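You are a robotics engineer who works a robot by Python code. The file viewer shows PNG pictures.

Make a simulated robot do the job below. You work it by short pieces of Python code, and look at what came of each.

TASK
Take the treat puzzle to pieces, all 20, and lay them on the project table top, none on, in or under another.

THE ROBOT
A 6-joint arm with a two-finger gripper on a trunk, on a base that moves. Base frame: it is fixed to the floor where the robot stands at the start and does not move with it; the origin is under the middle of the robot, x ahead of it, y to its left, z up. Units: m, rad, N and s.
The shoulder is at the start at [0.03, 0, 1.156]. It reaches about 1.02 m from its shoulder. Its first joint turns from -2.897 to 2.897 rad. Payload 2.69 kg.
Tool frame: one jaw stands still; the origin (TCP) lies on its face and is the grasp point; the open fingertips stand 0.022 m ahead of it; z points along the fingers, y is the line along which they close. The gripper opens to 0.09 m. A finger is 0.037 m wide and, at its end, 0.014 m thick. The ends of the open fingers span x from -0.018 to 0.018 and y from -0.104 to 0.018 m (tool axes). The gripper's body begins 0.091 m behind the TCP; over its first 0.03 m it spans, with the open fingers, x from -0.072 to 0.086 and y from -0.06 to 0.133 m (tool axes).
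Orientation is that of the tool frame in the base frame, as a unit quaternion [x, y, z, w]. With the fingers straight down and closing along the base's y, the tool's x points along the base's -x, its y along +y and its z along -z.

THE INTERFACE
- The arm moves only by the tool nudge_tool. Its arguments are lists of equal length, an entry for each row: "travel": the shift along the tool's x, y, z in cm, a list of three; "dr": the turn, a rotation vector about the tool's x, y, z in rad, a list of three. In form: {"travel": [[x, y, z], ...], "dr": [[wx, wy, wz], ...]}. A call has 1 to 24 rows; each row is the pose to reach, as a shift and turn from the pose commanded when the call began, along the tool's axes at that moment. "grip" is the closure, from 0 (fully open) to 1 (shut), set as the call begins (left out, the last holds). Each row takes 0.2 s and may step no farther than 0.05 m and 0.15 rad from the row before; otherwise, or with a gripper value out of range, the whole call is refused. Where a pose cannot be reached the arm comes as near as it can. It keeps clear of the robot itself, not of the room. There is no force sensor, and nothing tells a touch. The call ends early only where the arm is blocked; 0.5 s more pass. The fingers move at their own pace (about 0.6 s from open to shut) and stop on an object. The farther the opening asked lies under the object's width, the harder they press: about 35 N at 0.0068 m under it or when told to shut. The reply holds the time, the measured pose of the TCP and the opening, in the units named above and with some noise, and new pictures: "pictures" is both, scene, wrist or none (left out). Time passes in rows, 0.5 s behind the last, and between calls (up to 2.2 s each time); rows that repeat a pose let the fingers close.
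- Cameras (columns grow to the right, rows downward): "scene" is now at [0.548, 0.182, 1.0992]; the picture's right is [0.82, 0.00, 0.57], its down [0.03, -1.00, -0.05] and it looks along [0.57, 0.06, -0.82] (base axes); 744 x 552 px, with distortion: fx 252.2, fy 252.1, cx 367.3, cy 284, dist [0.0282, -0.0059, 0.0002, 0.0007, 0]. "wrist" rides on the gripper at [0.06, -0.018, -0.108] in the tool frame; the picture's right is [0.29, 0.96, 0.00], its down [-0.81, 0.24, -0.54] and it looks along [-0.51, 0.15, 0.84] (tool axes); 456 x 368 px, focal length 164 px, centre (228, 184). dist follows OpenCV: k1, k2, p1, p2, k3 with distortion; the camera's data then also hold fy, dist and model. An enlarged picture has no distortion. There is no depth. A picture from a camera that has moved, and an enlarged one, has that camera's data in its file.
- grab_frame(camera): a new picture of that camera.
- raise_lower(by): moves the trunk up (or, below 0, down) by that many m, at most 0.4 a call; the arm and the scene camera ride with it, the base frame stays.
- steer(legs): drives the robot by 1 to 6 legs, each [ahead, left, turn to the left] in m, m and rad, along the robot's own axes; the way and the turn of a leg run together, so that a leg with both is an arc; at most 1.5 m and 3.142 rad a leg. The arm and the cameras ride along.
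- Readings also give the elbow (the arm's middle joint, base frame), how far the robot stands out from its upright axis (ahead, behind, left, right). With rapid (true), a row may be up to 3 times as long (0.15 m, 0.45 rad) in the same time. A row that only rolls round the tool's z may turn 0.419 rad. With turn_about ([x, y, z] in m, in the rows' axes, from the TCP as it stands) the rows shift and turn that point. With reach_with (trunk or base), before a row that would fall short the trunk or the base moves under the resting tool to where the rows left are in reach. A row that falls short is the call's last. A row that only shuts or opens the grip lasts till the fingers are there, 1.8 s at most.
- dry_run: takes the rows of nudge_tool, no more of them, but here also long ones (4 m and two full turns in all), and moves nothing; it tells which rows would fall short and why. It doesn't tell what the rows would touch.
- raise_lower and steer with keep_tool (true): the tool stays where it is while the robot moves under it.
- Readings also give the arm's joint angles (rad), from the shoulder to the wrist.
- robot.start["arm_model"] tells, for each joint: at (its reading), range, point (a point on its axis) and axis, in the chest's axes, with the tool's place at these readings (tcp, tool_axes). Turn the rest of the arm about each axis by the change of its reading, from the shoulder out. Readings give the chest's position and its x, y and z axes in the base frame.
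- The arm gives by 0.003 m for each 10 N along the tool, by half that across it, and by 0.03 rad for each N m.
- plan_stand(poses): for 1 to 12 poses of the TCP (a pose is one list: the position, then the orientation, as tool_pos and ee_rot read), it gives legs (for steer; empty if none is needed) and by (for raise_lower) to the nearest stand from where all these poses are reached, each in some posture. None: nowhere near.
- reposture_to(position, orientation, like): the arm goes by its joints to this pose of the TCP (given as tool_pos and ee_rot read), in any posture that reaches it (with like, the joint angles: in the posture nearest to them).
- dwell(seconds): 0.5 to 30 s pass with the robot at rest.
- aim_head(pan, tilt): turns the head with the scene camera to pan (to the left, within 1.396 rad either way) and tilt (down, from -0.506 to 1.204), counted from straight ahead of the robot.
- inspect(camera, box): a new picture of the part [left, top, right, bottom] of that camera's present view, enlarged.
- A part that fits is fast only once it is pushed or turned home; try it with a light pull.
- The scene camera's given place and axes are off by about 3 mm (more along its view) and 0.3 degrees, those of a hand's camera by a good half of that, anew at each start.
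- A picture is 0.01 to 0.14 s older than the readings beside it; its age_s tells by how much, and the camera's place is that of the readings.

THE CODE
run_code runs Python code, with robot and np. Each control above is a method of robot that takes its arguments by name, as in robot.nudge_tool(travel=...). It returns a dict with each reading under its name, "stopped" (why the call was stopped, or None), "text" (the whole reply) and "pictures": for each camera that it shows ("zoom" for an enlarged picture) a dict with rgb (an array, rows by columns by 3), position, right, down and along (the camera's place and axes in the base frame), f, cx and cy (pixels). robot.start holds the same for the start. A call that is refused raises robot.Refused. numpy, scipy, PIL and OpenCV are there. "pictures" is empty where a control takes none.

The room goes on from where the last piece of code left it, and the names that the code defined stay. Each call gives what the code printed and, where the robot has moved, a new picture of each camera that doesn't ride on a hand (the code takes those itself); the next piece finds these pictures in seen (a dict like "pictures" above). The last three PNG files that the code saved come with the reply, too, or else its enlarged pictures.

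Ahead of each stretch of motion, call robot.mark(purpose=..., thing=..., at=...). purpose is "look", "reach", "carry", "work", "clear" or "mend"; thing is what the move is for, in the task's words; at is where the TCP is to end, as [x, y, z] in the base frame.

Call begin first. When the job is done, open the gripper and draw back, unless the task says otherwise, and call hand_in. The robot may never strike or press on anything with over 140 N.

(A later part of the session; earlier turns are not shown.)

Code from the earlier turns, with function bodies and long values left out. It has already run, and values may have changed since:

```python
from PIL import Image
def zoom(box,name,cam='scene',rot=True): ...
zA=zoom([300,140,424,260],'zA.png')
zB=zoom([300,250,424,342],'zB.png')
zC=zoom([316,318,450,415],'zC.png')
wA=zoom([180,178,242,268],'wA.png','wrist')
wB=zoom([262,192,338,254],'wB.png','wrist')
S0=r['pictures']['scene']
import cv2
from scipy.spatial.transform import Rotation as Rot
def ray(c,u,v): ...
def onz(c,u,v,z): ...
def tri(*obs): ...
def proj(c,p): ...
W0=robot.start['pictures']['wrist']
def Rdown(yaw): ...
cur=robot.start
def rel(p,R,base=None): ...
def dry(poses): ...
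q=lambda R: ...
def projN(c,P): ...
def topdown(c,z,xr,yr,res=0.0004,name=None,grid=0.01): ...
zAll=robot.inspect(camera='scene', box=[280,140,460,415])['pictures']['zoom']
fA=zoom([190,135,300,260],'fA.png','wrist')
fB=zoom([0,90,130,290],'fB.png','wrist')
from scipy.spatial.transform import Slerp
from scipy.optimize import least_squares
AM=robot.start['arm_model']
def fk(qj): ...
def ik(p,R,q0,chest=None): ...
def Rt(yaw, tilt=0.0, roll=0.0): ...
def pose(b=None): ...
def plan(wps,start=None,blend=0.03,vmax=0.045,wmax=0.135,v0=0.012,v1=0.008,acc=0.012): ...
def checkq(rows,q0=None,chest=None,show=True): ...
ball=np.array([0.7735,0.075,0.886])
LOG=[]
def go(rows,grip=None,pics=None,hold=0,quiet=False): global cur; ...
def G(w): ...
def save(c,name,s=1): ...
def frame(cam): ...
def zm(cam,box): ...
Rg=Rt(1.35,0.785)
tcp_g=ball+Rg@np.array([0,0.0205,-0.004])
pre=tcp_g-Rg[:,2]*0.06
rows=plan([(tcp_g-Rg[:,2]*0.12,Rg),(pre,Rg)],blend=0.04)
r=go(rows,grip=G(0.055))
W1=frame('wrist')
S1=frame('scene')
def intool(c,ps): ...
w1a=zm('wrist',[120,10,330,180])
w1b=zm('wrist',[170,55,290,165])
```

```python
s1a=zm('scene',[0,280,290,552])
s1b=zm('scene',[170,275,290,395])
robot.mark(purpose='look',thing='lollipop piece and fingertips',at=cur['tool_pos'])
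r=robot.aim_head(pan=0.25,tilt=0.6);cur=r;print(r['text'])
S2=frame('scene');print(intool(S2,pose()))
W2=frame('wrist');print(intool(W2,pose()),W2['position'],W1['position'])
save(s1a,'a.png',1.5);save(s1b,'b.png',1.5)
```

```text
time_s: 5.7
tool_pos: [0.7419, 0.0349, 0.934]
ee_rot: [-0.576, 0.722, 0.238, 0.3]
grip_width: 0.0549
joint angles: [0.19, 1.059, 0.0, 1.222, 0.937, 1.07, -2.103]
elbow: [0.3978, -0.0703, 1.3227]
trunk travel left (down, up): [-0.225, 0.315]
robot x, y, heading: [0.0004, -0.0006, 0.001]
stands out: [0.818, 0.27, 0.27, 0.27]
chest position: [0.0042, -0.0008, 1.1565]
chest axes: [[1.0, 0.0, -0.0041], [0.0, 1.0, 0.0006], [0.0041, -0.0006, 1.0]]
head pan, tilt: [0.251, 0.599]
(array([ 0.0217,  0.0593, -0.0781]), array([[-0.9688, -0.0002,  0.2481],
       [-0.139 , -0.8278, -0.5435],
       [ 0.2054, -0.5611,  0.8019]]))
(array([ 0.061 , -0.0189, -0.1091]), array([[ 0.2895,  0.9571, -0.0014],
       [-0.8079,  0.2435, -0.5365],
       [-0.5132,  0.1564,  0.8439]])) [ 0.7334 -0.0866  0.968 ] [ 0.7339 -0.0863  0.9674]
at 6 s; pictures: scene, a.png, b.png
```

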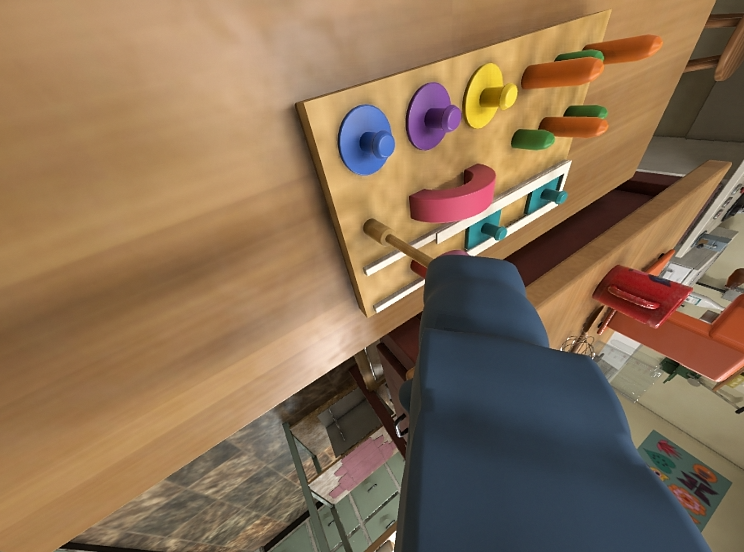

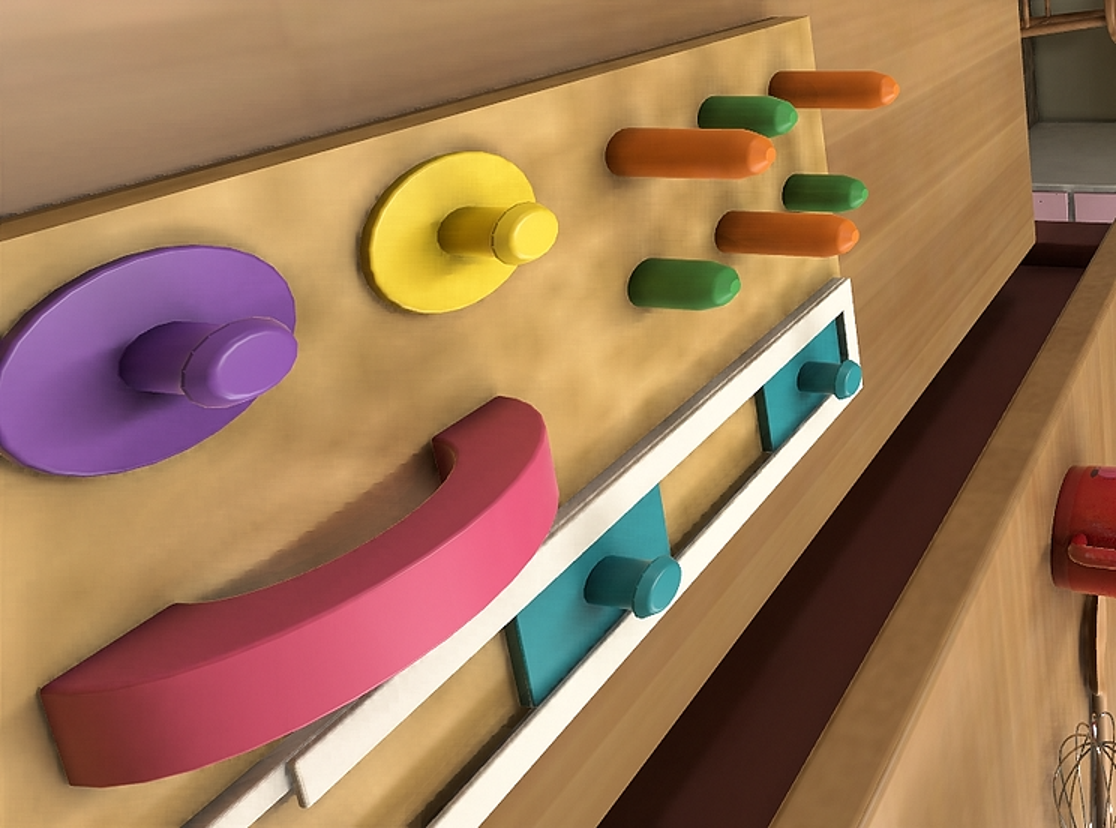

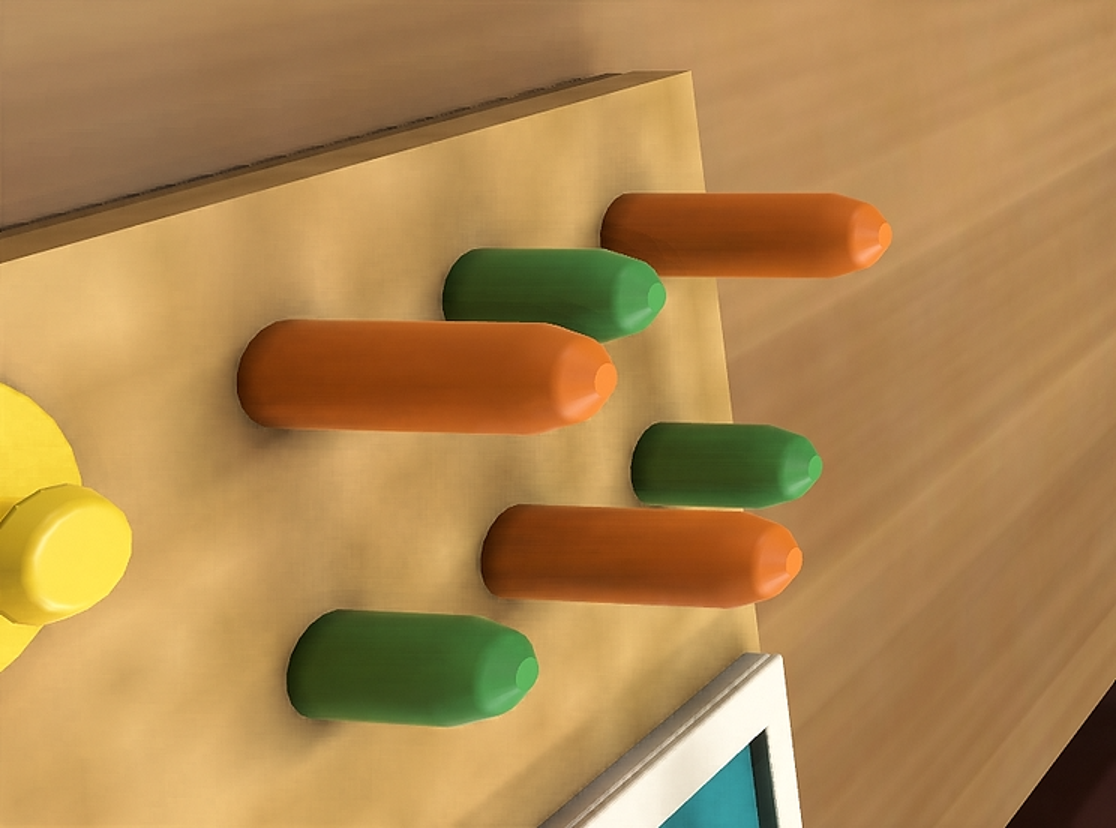

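```python
s2a=zm('scene',[285,80,485,230]);save(s2a,'a.png',1.5)
s2b=zm('scene',[480,0,680,150]);save(s2b,'b.png',1.5)
s2c=zm('scene',[350,155,580,325]);save(s2c,'c.png',1.5)
```

```text
at 6 s; pictures: a.png, b.png, c.png
```

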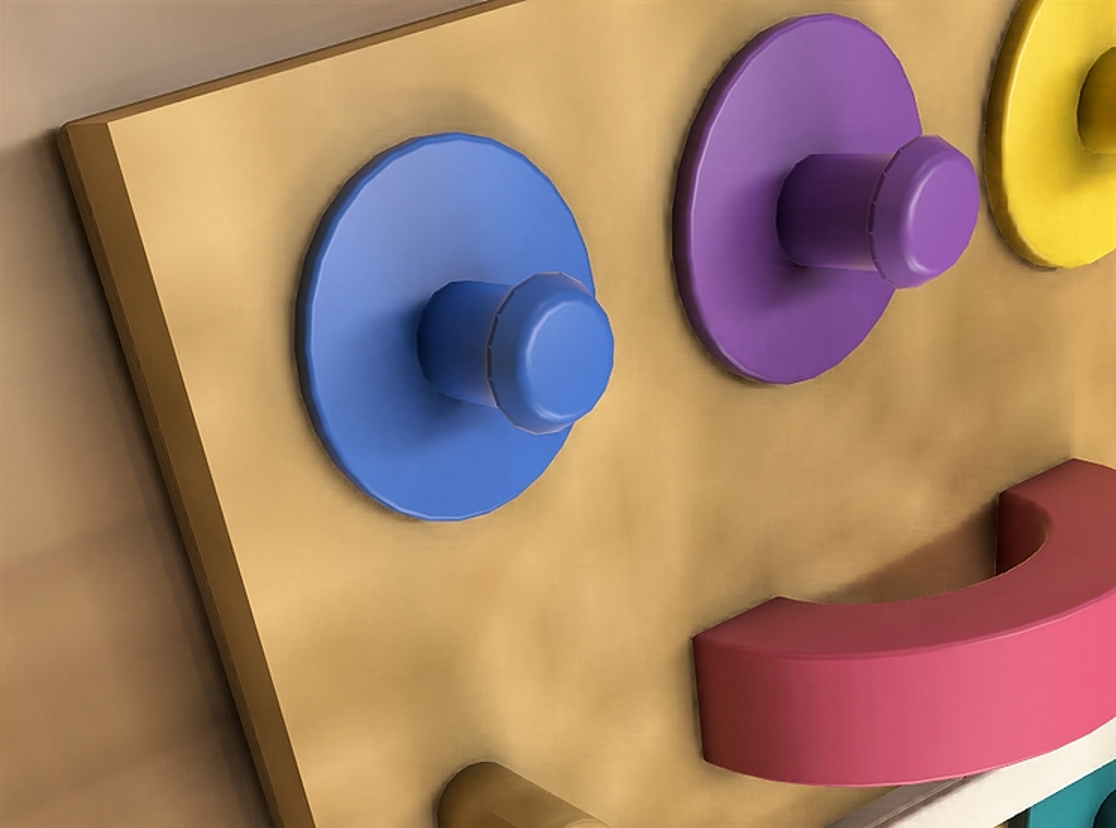

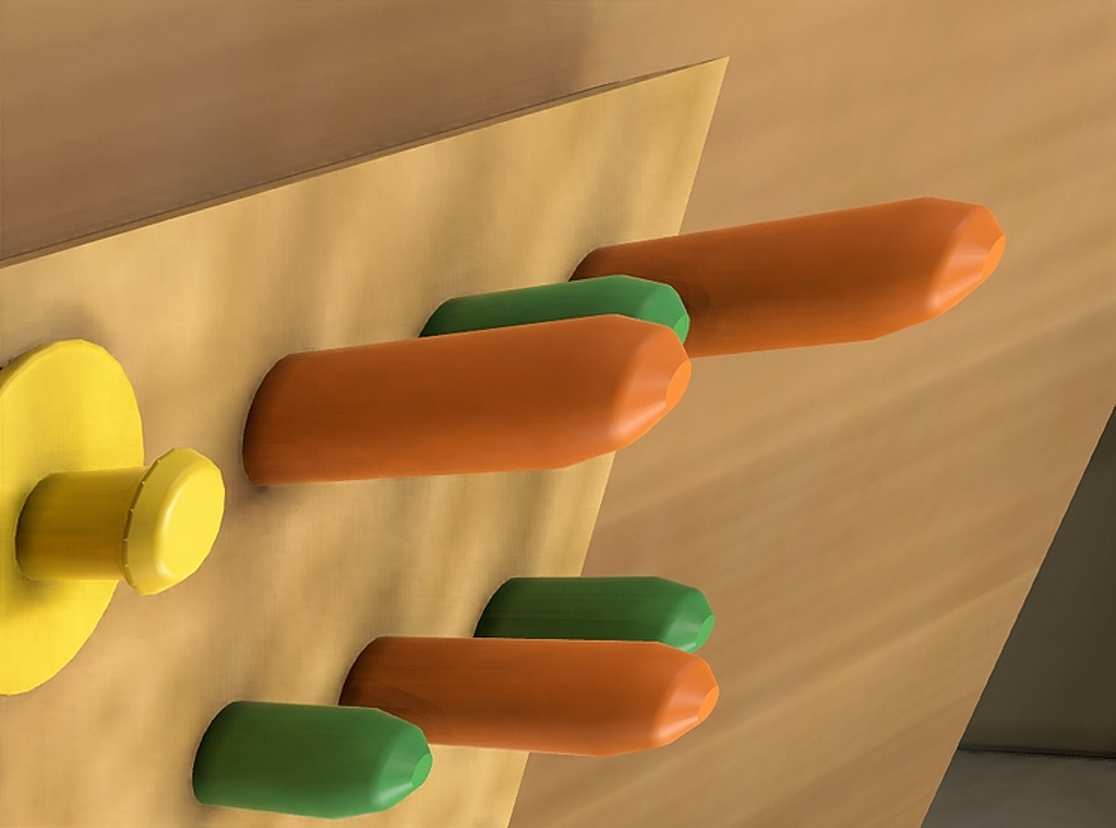

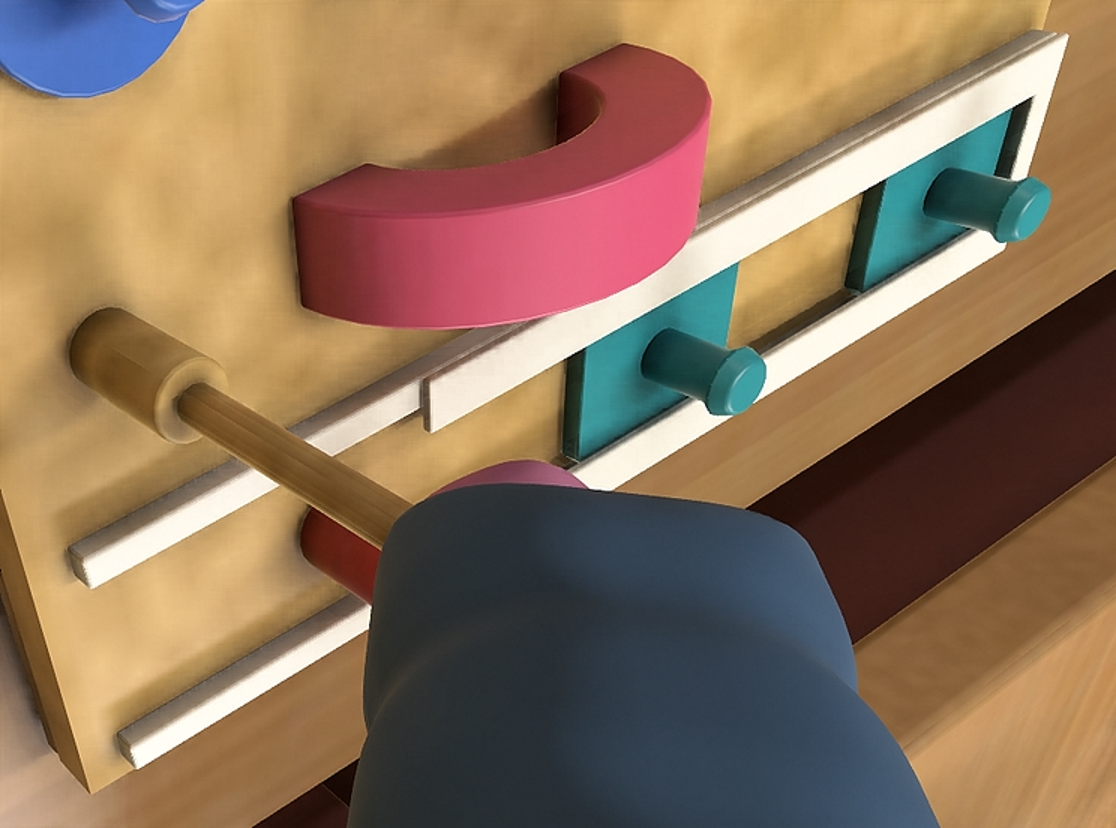

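```python
OBS=[]
def add(c,s,**kw):
    for k,(u,v) in kw.items(): OBS.append((c,k,u/s,v/s))
add(zA,1,cNL=(128,41),O1=(323.5,70),G1=(283,259),O2=(324.5,396),G2=(432,157),O3=(478.5,276),G3=(434,440),SL=(619,281),rNL=(509,175))
add(zB,1,Y=(246,172),P=(247,459),SR=(699,120),Rd=(698,507),aNLo=(388,176),aNRo=(389,538),aNLi=(388,252),aNRi=(389,461),lip=(601,423))
add(zC,1,B=(136,331),P=(136,53),Rd=(559,100),sock=(374,322))
add(wA,1,cNR=(188,45),cFR=(134,263),B=(232,131),Rd=(242,280))
add(wB,1,cNL=(356,152),O1=(326,289),G1=(215,229),G2=(243,320))
add(w1a,2.5,cFR=(51,101),cNR=(1089,242))
add(w1b,2.5,B=(948,388),P=(867,622),Y=(812,771),Rd=(133,415),SL=(338,882),aNRo=(604,349),aFRo=(499,334),sock=(488,254),lip=(282,435),rNL=(453,886))
add(s1b,1.5,cNL=(691,71),O1=(884,234),G1=(656,295),O2=(605,379),G2=(815,466),O3=(794,560),G3=(526,672),Y=(84,543),rNL=(782,656))
add(s1a,1.5,P=(252,357),SR=(660,585),SL=(851,379),aNRo=(41,690),aFRo=(72,785),lip=(306,807),aNLo=(499,396))
add(s2a,1.5,cNR=(108,123),B=(570,360),P=(941,204),aNRo=(694,639),aFRo=(704,760),aNRi=(779,597),aNLi=(1000,492),aNLo=(1073,459))
add(s2b,1.5,cNL=(728,57),O1=(994,257),O2=(679,383),G2=(706,629),O3=(708,705),G3=(421,769),Y=(193,515))
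add(s2c,1.5,cFR=(90,793),SR=(745,386),SL=(1033,214),lip=(432,432),rNL=(1068,35),sock=(193,400))
CAL={'scene':np.zeros(6),'wrist':np.zeros(6)}
def corr(c,e=None):
    e=CAL[c['cam']] if e is None else e
    A=np.array([c['right'],c['down'],c['along']]).T
    U,_,Vt=np.linalg.svd(A);A=U@Vt
    d=dict(c);d['position']=np.array(c['position'])+A@e[:3]
    B=A@Rot.from_rotvec(e[3:]).as_matrix();d['right'],d['down'],d['along']=B.T
    return d
def bundle(level=(('cNL','cNR','cFR','aNRo','aNLo','aFRo','aNRi','aNLi'),('O1','O2','O3'),('G1','G2','G3'),('B','P','Y'),('SL','SR')),show=True):
    global LM
    names=sorted({o[1] for o in OBS});keys=sorted({tuple(np.round(o[0]['position'],4)) for o in OBS})
    X0=np.array([tri(*[(c,u,v) for c,k,u,v in OBS if k==n])[0] for n in names])
    def res(x,det=False):
        e={'scene':x[:6],'wrist':x[6:12]};X=x[12:12+3*len(names)].reshape(-1,3);E=x[12+3*len(names):].reshape(-1,6)
        out=[];cache={}
        for c,k,u,v in OBS:
            if id(c) not in cache: cache[id(c)]=corr(c,e[c['cam']]+E[keys.index(tuple(np.round(c['position'],4)))])
            out+=list((proj(cache[id(c)],X[names.index(k)])-[u,v])/1.3)
        if det: return np.array(out).reshape(-1,2)*1.3
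        out+=list(x[:3]/0.003)+list(x[3:6]/0.005)+list(x[6:9]/0.0018)+list(x[9:12]/0.003)
        out+=list((E/np.array([3e-4]*3+[7e-4]*3)).ravel())
        for g in level:
            zz=np.array([X[names.index(n),2] for n in g if n in names]);out+=list((zz-zz.mean())/0.0003)
        return np.array(out)
    s=least_squares(res,np.r_[np.zeros(12),X0.ravel(),np.zeros(6*len(keys))],loss='soft_l1',f_scale=2,x_scale=0.001)
    CAL['scene']=s.x[:6];CAL['wrist']=s.x[6:12]
    LM=dict(zip(names,s.x[12:12+3*len(names)].reshape(-1,3)))
    sd=np.sqrt(np.diag(np.linalg.inv(s.jac.T@s.jac)))
    if show:
        print(CAL,sd[:12]);d=res(s.x,True);print('rms',d.std())
        print([(OBS[i][1],OBS[i][0]['cam'],d[i].round(1)) for i in range(len(d)) if np.abs(d[i]).max()>3])
        for i,n in enumerate(names): print(n,LM[n],sd[12+3*i:15+3*i]*1000)
        print(s.x[12+3*len(names):].reshape(-1,6)*1000)
bundle()
```

```text
{'scene': array([ 0.0012, -0.0025, -0.0028,  0.0023,  0.0042,  0.0013]), 'wrist': array([ 0.0008,  0.0008, -0.0001, -0.0026,  0.0013, -0.0018])} [0.0009 0.0009 0.0005 0.0015 0.0014 0.0012 0.0008 0.0013 0.0007 0.0021 0.0017 0.0016]
rms 1.0407539285174956
[('P', 'scene', array([-3.6, -0. ])), ('B', 'scene', array([ 4.2, -0.5])), ('aFRo', 'wrist', array([-7.6, -1.9]))]
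B [0.7086 0.0868 0.8119] [0.5004 0.4755 1.948 ]
G1 [0.705  0.318  0.8204] [0.518  1.2922 1.9797]
G2 [0.757  0.3626 0.8205] [0.5039 1.4729 1.9804]
G3 [0.7576 0.274  0.8203] [0.4682 1.1347 1.9603]
O1 [0.7046 0.3622 0.8427] [0.4753 1.4372 1.8462]
O2 [0.7052 0.2735 0.8428] [0.445  1.0988 1.8148]
O3 [0.7574 0.3179 0.8428] [0.4784 1.2836 1.843 ]
P [0.7074 0.1496 0.8116] [0.4504 0.6285 1.9304]
Rd [0.8478 0.128  0.8094] [0.8661 0.6417 2.1145]
SL [0.8453 0.3459 0.8135] [0.8289 1.5066 2.0904]
SR [0.8461 0.2321 0.8133] [0.8236 1.0131 2.0728]
Y [0.7071 0.2121 0.812 ] [0.4387 0.8614 1.9346]
aFRo [0.7884 0.124  0.7827] [0.6465 0.5875 2.1436]
aNLi [0.7648 0.1961 0.7826] [0.5015 0.8234 2.1286]
aNLo [0.765  0.2155 0.7825] [0.4868 0.8889 2.1276]
aNRi [0.7654 0.143  0.7825] [0.5129 0.642  2.131 ]
aNRo [0.7656 0.1239 0.7826] [0.5027 0.5517 2.1291]
cFR [0.8866 0.0491 0.7825] [1.1505 0.6344 2.1356]
cNL [0.6736 0.3897 0.7823] [0.5466 1.5916 2.1462]
cNR [0.6756 0.0478 0.7825] [0.6019 0.4504 2.1246]
lip [0.8288 0.1502 0.7919] [0.7536 0.6984 2.154 ]
rNL [0.8138 0.3844 0.7919] [0.75   1.7217 2.2462]
sock [0.7776 0.0771 0.8114] [0.5831 0.5081 2.0159]
[[ 0.1328 -0.0035 -0.026  -0.0273  0.264  -0.1392]
 [ 0.0447  0.097   0.0388 -0.1386  0.2016 -0.0066]
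 [ 0.024  -0.0086 -0.0659 -0.0056 -0.0088  0.101 ]
 [-0.0569 -0.1123  0.0014  0.1883 -0.1151 -0.0683]
 [-0.1085  0.0242  0.0244 -0.1045 -0.1896  0.0449]]
at 6 s; pictures: none, as the robot has not moved
```

```python
def cone(c,pts):
    D=np.array([ray(corr(c),u,v)[1] for u,v in pts]);n=np.linalg.lstsq(D,np.ones(len(D)),rcond=None)[0]
    return corr(c)['position'],n/np.linalg.norm(n),np.arccos(1/np.linalg.norm(n))
b1=np.array([(507,400),(515,358),(545,333),(590,327),(640,346),(664,372),(671,410),(662,455),(636,483),(600,493),(555,480),(520,450)])
b2=np.array([(239,735),(250,675),(295,627),(350,606),(410,601),(460,620),(492,665),(499,720),(482,790),(445,836),(385,852),(310,836),(258,790)])/2.5
C=[cone(zC,b1),cone(w1b,b2)]
A=sum(np.eye(3)-np.outer(d,d) for o,d,a in C);b=sum((np.eye(3)-np.outer(d,d))@o for o,d,a in C)
ball=np.linalg.solve(A,b);print(ball,[(np.linalg.norm(ball-o)*np.sin(a),np.linalg.norm(np.cross(ball-o,d))) for o,d,a in C])
# ball extent along the closing line, from the wrist outline
p,R=pose();cw=corr(w1b)
bt=R.T@(ball-p);print('ball in tool',bt)
ot=R.T@(cw['position']-p)
for u,v in b2:
    d=R.T@ray(cw,u,v)[1];t=(bt-ot)@d;print((ot+t*d-bt)*1000,end=';')
# fixed pad's edge in tool frame, assuming x=+0.0185
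print()
for u,v in [(593,780),(600,900),(583,779)]:
    d=R.T@ray(cw,u/2.5,v/2.5)[1];print('pad',ot+d*(0.0185-ot[0])/d[0])
print('board bottom',tri((corr(w1a),1090/2.5,158/2.5),(corr(s2a),59/1.5,130/1.5)))
```

```text
[0.7761 0.0777 0.887 ] [(np.float64(0.017016692634539206), np.float64(0.0001287859116922851)), (np.float64(0.01668788754552009), np.float64(0.00012878591169220428))]
ball in tool [-0.0016 -0.0237  0.0682]
[ -4.6896 -16.4703  -3.8937];[  2.4988 -16.7974  -1.268 ];[  9.2886 -12.7187   1.472 ];[13.4013 -6.6703  3.1941];[15.9859  0.5002  4.1056];[15.5718  7.2411  3.9508];[11.5343 12.683   2.7455];[ 5.3766 15.4107  0.8535];[-3.4404 15.6178 -2.2088];[-10.1277  12.4138  -4.7673];[-14.0207   5.2415  -6.2655];[-14.4295  -4.7732  -6.7918];[-10.5279 -12.5982  -5.8029];
pad [ 0.0185 -0.0014  0.014 ]
pad [ 0.0185 -0.0016 -0.0123]
pad [ 0.0185 -0.0024  0.0134]
board bottom (array([0.6763, 0.0497, 0.7577]), [0.0002, 0.0002])
at 6 s; pictures: none, as the robot has not moved
```

```python
WM=[intool(W0,pose(robot.start)),intool(W1,W1['tool']),intool(W2,W2['tool'])]
def rawpose(b): return np.array(b['tool_pos']),Rot.from_quat(b['ee_rot']).as_matrix()
def wmount():
    t=np.clip(np.mean([w[0] for w in WM],0),[0.0595,-0.0185,-0.1085],[0.0605,-0.0175,-0.1075])
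    return t,Rot.from_matrix(np.array([w[1].T for w in WM])).mean().as_matrix()
def campose(c):
    t,M=wmount();A=Rot.from_matrix(np.array([c['right'],c['down'],c['along']]).T).as_matrix()
    R=A@M.T;return np.array(c['position'])-R@t,R
POSE=campose(W2)
def pose(b=None): return rawpose(b) if b is not None else POSE
def rel(p,R,base=None):
    p0,R0=POSE
    return (R0.T@(np.array(p)-p0)*100).tolist(), Rot.from_matrix(R0.T@R).as_rotvec().tolist()
def sync(r):
    global cur,POSE,WL
    cur=r;LOG.append({k:v for k,v in r.items() if k!='pictures'})
    WL=r['pictures'].get('wrist') or robot.grab_frame(camera='wrist')['pictures']['wrist']
    WM.append(intool(WL,rawpose(r)));POSE=campose(WL);WL['tool']=POSE;WL['cam']='wrist'
def go(rows,grip=None,hold=0,quiet=False):
    rows=[POSE]*hold+list(rows)
    assert len(rows)<=24,len(rows)
    T=[rel(p,R) for p,R in rows]
    kw={} if grip is None else {'grip':float(grip)}
    r=robot.nudge_tool(travel=[t[0] for t in T],dr=[t[1] for t in T],pictures='wrist',**kw)
    sync(r);p,R=POSE
    if not quiet or r['stopped']:
        print('t',r['time_s'],'n',len(rows),'pos',p,'err mm',((p-rows[-1][0])*1000).round(1),'rot err',Rot.from_matrix(R@rows[-1][1].T).as_rotvec().round(3),'w',r['grip_width'],'stopped',r['stopped'])
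    return r
def tcp_for(pt,R,off): return np.array(pt)-R@np.array(off)
tg=tcp_for(ball,Rg,[0,-0.0168,0.004])
robot.mark(purpose='reach',thing='lollipop piece of the treat puzzle',at=tg.tolist())
go(plan([(tcp_for(ball,Rg,[0,-0.0205,0.016]),Rg),(tg,Rg)],blend=0.006,v1=0.005))
p,R=POSE;print('ball in tool',R.T@(ball-p))
a=zm('wrist',[120,60,300,250]);save(a,'a.png',2)
```

```text
t 6.9 n 4 pos [0.7591 0.079  0.8891] err mm [ 0.   0.4 -0.7] rot err [-0.     0.004  0.   ] w 0.0549 stopped None
ball in tool [-0.0002 -0.0169  0.0032]
at 7 s; pictures: scene, a.png
```

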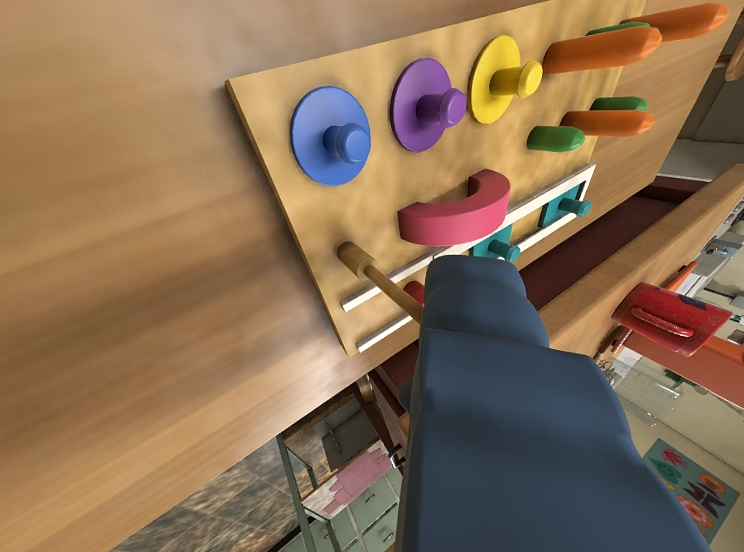

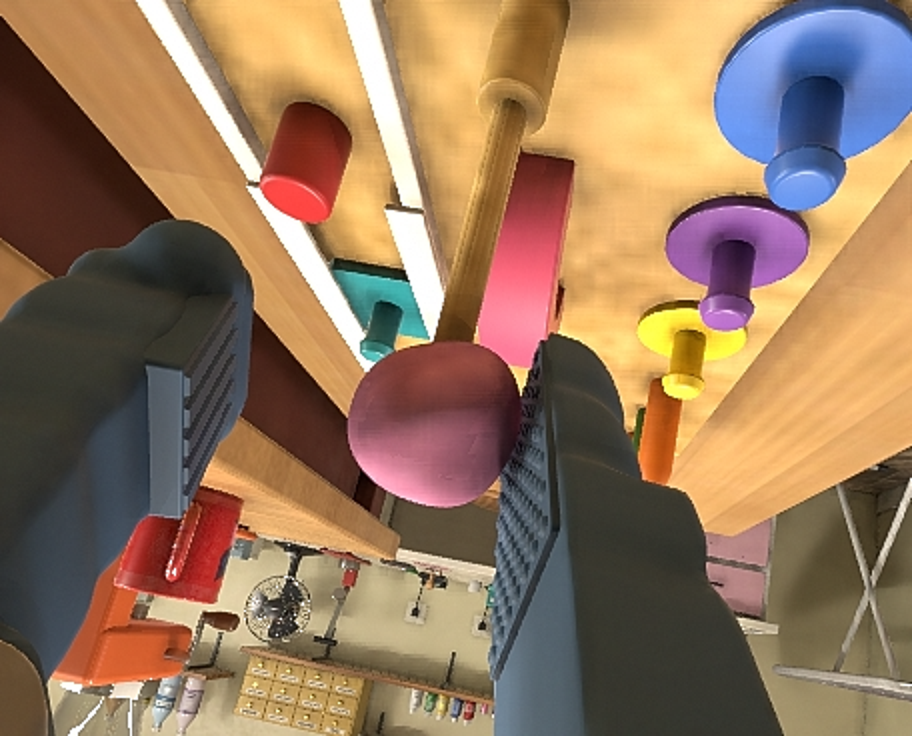

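```python
go([POSE],grip=G(0.026))
a=zm('wrist',[120,60,300,250]);save(a,'a.png',2)
```

```text
t 7.9 n 1 pos [0.76   0.0782 0.8893] err mm [ 0.9 -0.8  0.2] rot err [ 0.    -0.003 -0.   ] w 0.0299 stopped None
at 8 s; pictures: scene, a.png
```

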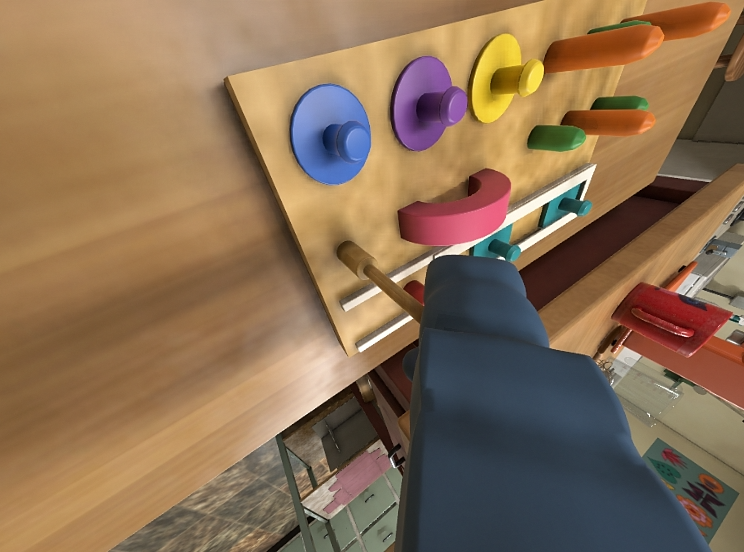

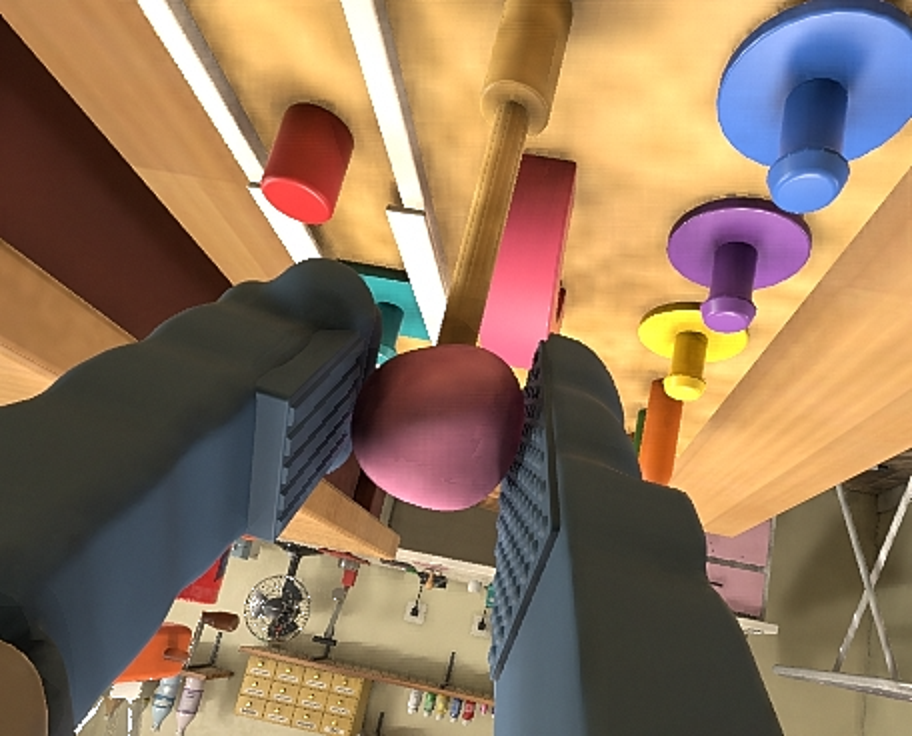

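```python
p,R=POSE;lol_tcp0=POSE
robot.mark(purpose='carry',thing='lollipop piece of the treat puzzle',at=[0.70,-0.13,0.785])
go(plan([(p+[0,0,0.06],R,0.02)],v0=0.005,v1=0.015,acc=0.006))
a=zm('wrist',[140,0,300,200]);save(a,'a.png',2)
b=zm('scene',[280,180,480,340]);save(b,'b.png',1.5)
```

```text
t 9.3 n 5 pos [0.7591 0.0803 0.9496] err mm [-0.8  2.1  0.3] rot err [-0.001 -0.004  0.001] w 0.0299 stopped None
at 9 s; pictures: scene, a.png, b.png
```

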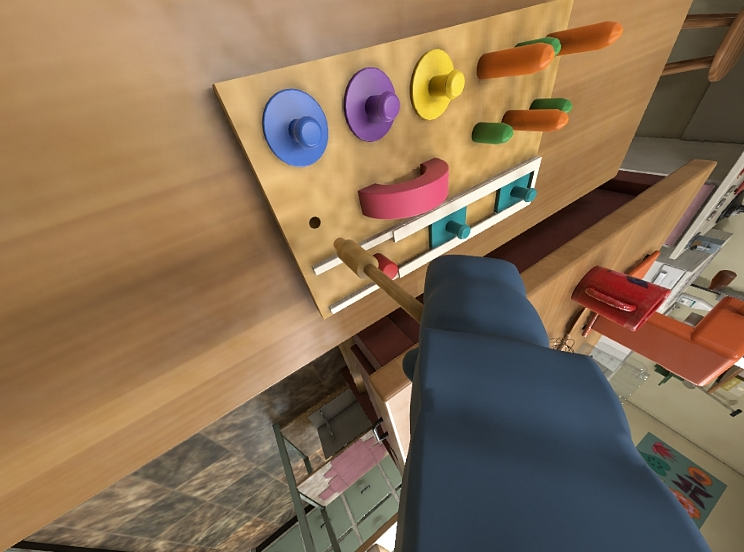

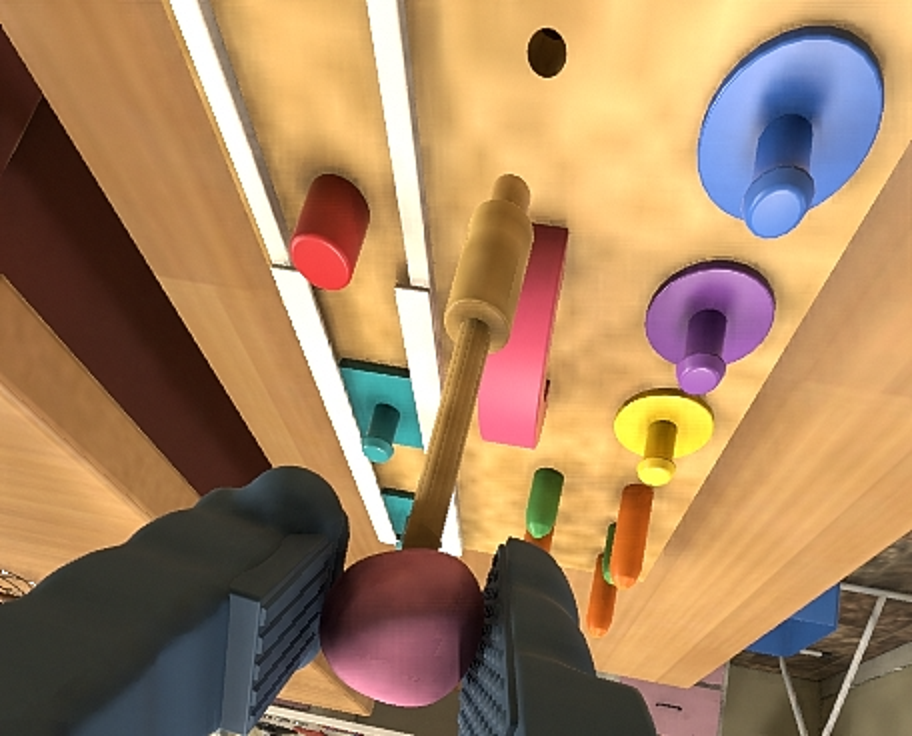

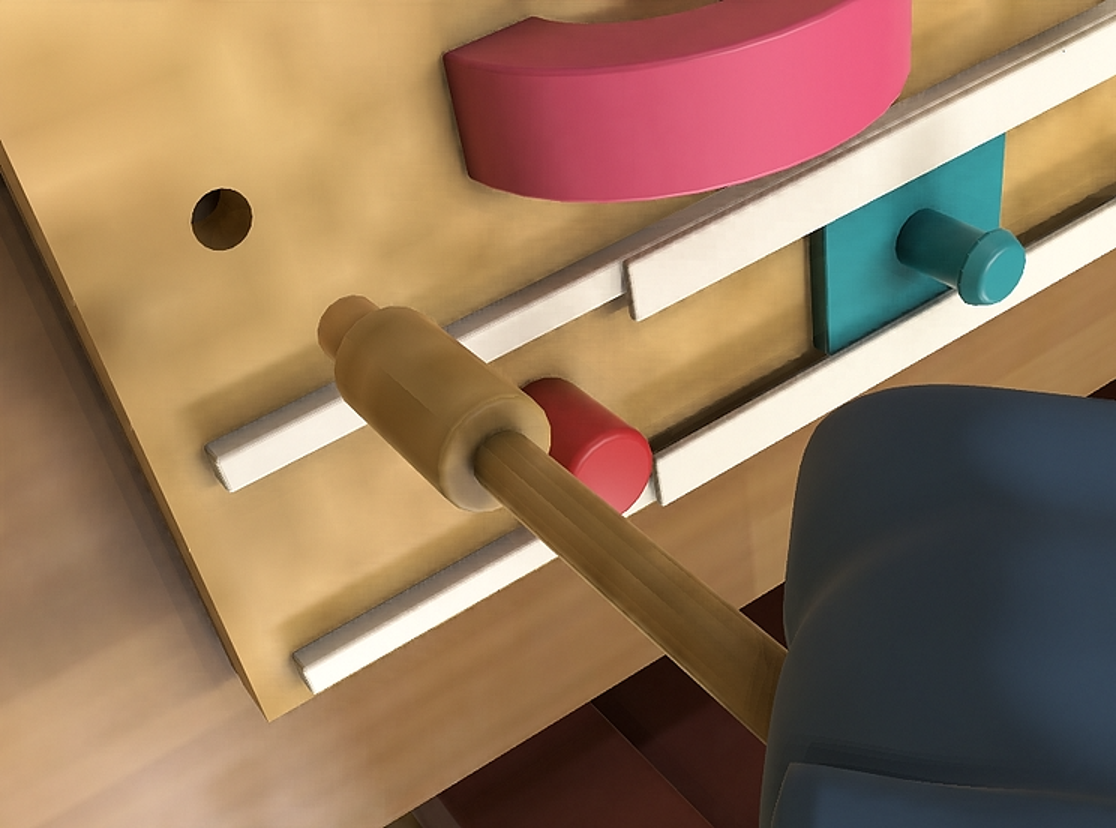

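```python
add(b,1.5,cFR=(270,721),SR=(1003,271),lip=(636,320),aNRo=(443,54),aFRo=(468,175),aNRi=(533,16),Rd=(614,469),hole=(222,219))
add(a,2,B=(776,212),P=(700,378),Y=(655,473),Rd=(323,261),SR=(377,451),aNRo=(568,227),lip=(396,289),hole=(547,52))
c3=zm('scene',[200,60,350,172]);c4=zm('scene',[470,0,640,150])
p,R=POSE;cw=corr(a);ot=R.T@(cw['position']-p)
for u,v in [(290,467),(325,483),(520,540),(230,594),(265,604),(340,535)]:
    d=R.T@ray(cw,u/2,v/2)[1];print('finger',(u,v),ot+d*(0.0185-ot[0])/d[0],ot+d*(0.015-ot[0])/d[0])
print('stud tip',[R.T@(x-p) for x in [tri((corr(a),512/2,186/2),(corr(b),343/1.5,325/1.5))[0]]], tri((corr(a),512/2,186/2),(corr(b),343/1.5,325/1.5)))
Rl=Rt(1.35,-np.radians(35))
rows=plan([([0.725,-0.135,0.83],Rl)],v0=0.02);checkq(rows)
go(rows)
W=frame('wrist');save(W,'w.png',2);save(c3,'c3.png',1.5);save(c4,'c4.png',1.5)
```

```text
finger (290, 467) [ 0.0185 -0.0476  0.0219] [ 0.015  -0.0501  0.0329]
finger (325, 483) [ 0.0185 -0.0394  0.0183] [ 0.015  -0.0413  0.029 ]
finger (520, 540) [0.0185 0.0033 0.0187] [0.015  0.005  0.0294]
finger (230, 594) [ 0.0185 -0.0397 -0.0364] [ 0.015  -0.0416 -0.0303]
finger (265, 604) [ 0.0185 -0.0351 -0.0366] [ 0.015  -0.0366 -0.0306]
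finger (340, 535) [ 0.0185 -0.0312 -0.0066] [ 0.015  -0.0324  0.002 ]
stud tip [array([ 0.0833, -0.0172,  0.0822])] (array([0.776 , 0.0756, 0.8326]), [0.0001, 0.0001])
n 13 max step 0.156 
 min [ 0.0015  1.0583  0.      0.9073 -0.657   0.9462 -1.9702  0.    ] 
 max [ 0.1177  1.3149  0.      1.1504  0.8574  1.1612 -1.0071  0.    ] 
 end [ 0.0015  1.3149  0.      0.9073 -0.657   1.1612 -1.0071  0.    ]
t 12.3 n 13 pos [ 0.7269 -0.136   0.8292] err mm [ 1.9 -1.  -0.8] rot err [ 0.005  0.003 -0.   ] w 0.0299 stopped None
at 12 s; pictures: scene, w.png, c3.png, c4.png
```

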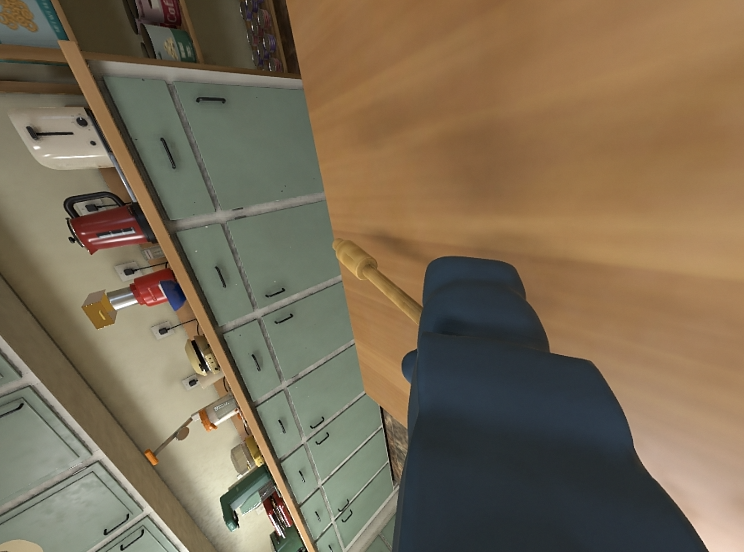

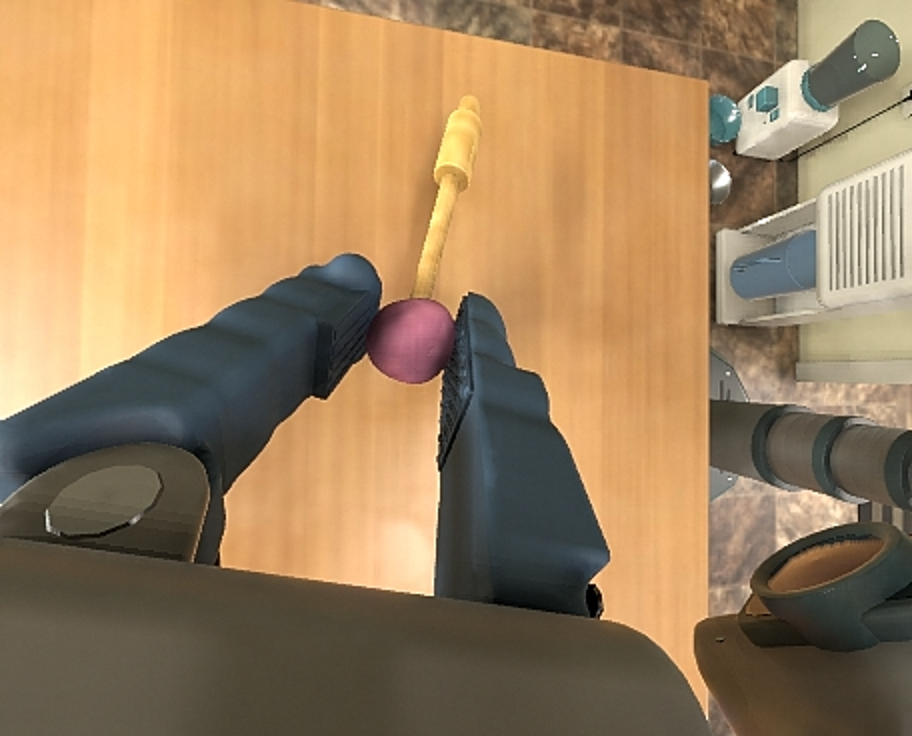

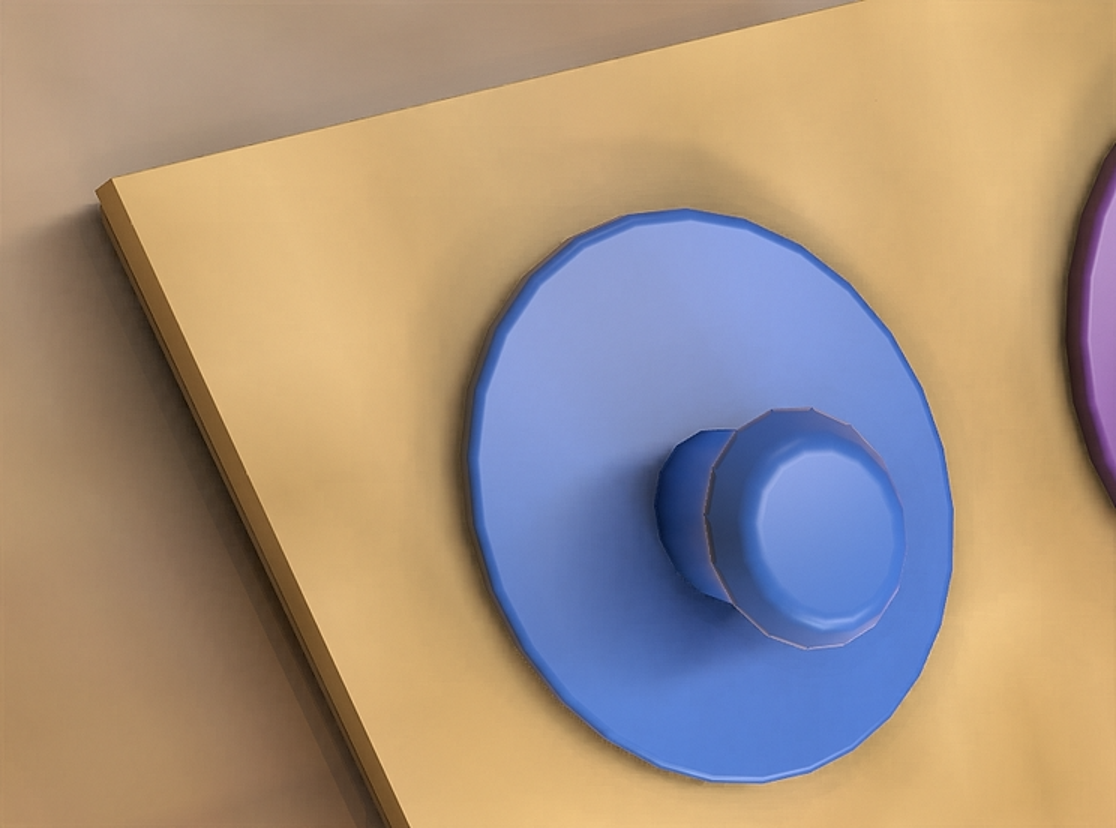

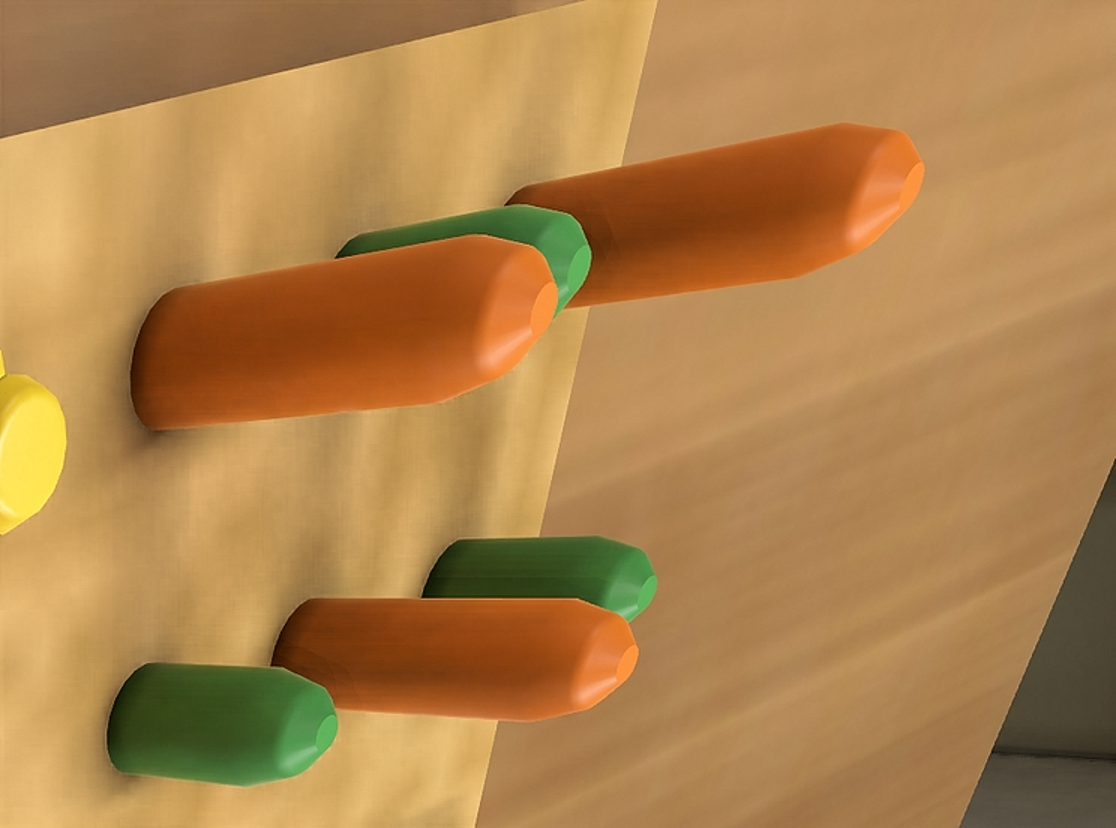

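```python
add(c3,1.5,cNR=(113,178),B=(828,535))
add(c4,1.5,O1=(911,189),O2=(544,309),G1=(580,269),G2=(649,591),O3=(627,664),G3=(326,734))
bundle(show=False);print(CAL,LM['cNR'],LM['B'],LM['hole'])
print('board bottom',tri((corr(w1a),1090/2.5,158/2.5),(corr(s2a),59/1.5,130/1.5)))
def plane_height(c1,c2,xr,yr,zs,res=0.0005,mask=None):
    sc=[]
    for z in zs:
        ims=[]
        for c in (c1,c2):
            g=topdown(corr(c),z,xr,yr,res,grid=0).astype(float).mean(2);g=np.log(g+5)
            g=cv2.GaussianBlur(g,(0,0),1.5)-cv2.GaussianBlur(g,(0,0),8);ims.append(g[10:-10,10:-10])
        sc.append((ims[0]*ims[1]).sum()/np.sqrt((ims[0]**2).sum()*(ims[1]**2).sum()))
    sc=np.array(sc);return zs[sc.argmax()],sc.max()
S=frame('scene');wz=zm('wrist',[235,0,365,140]);sz=zm('scene',[280,0,600,250])
save(wz,'a.png',2);save(sz,'b.png',1.5)
for xr,yr in [((0.62,0.70),(-0.22,-0.16)),((0.58,0.68),(-0.28,-0.20)),((0.63,0.70),(-0.30,-0.22))]:
    print(plane_height(wz,sz,xr,yr,np.arange(0.745,0.772,0.0005)))
t1=topdown(corr(W),0.7575,(0.50,0.85),(-0.36,-0.05),0.0006);t2=topdown(corr(S),0.7575,(0.50,0.85),(-0.36,-0.05),0.0006)
Image.fromarray(np.hstack([t1,t2])).save('t.png')
```

```text
{'scene': array([ 0.0013, -0.0027, -0.0029,  0.0017,  0.0041,  0.0013]), 'wrist': array([ 0.0007,  0.0007, -0.0003, -0.0026,  0.0016, -0.0021])} [0.6755 0.0478 0.7825] [0.7086 0.0866 0.812 ] [0.7764 0.0763 0.7837]
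board bottom (array([0.6763, 0.0501, 0.7569]), [0.0002, 0.0002])
(np.float64(0.7604999999999983), np.float64(0.047152728546385206))
(np.float64(0.7469999999999998), np.float64(0.09725073801190984))
(np.float64(0.7564999999999987), np.float64(0.8757064412314599))
at 12 s; pictures: a.png, b.png, t.png
```

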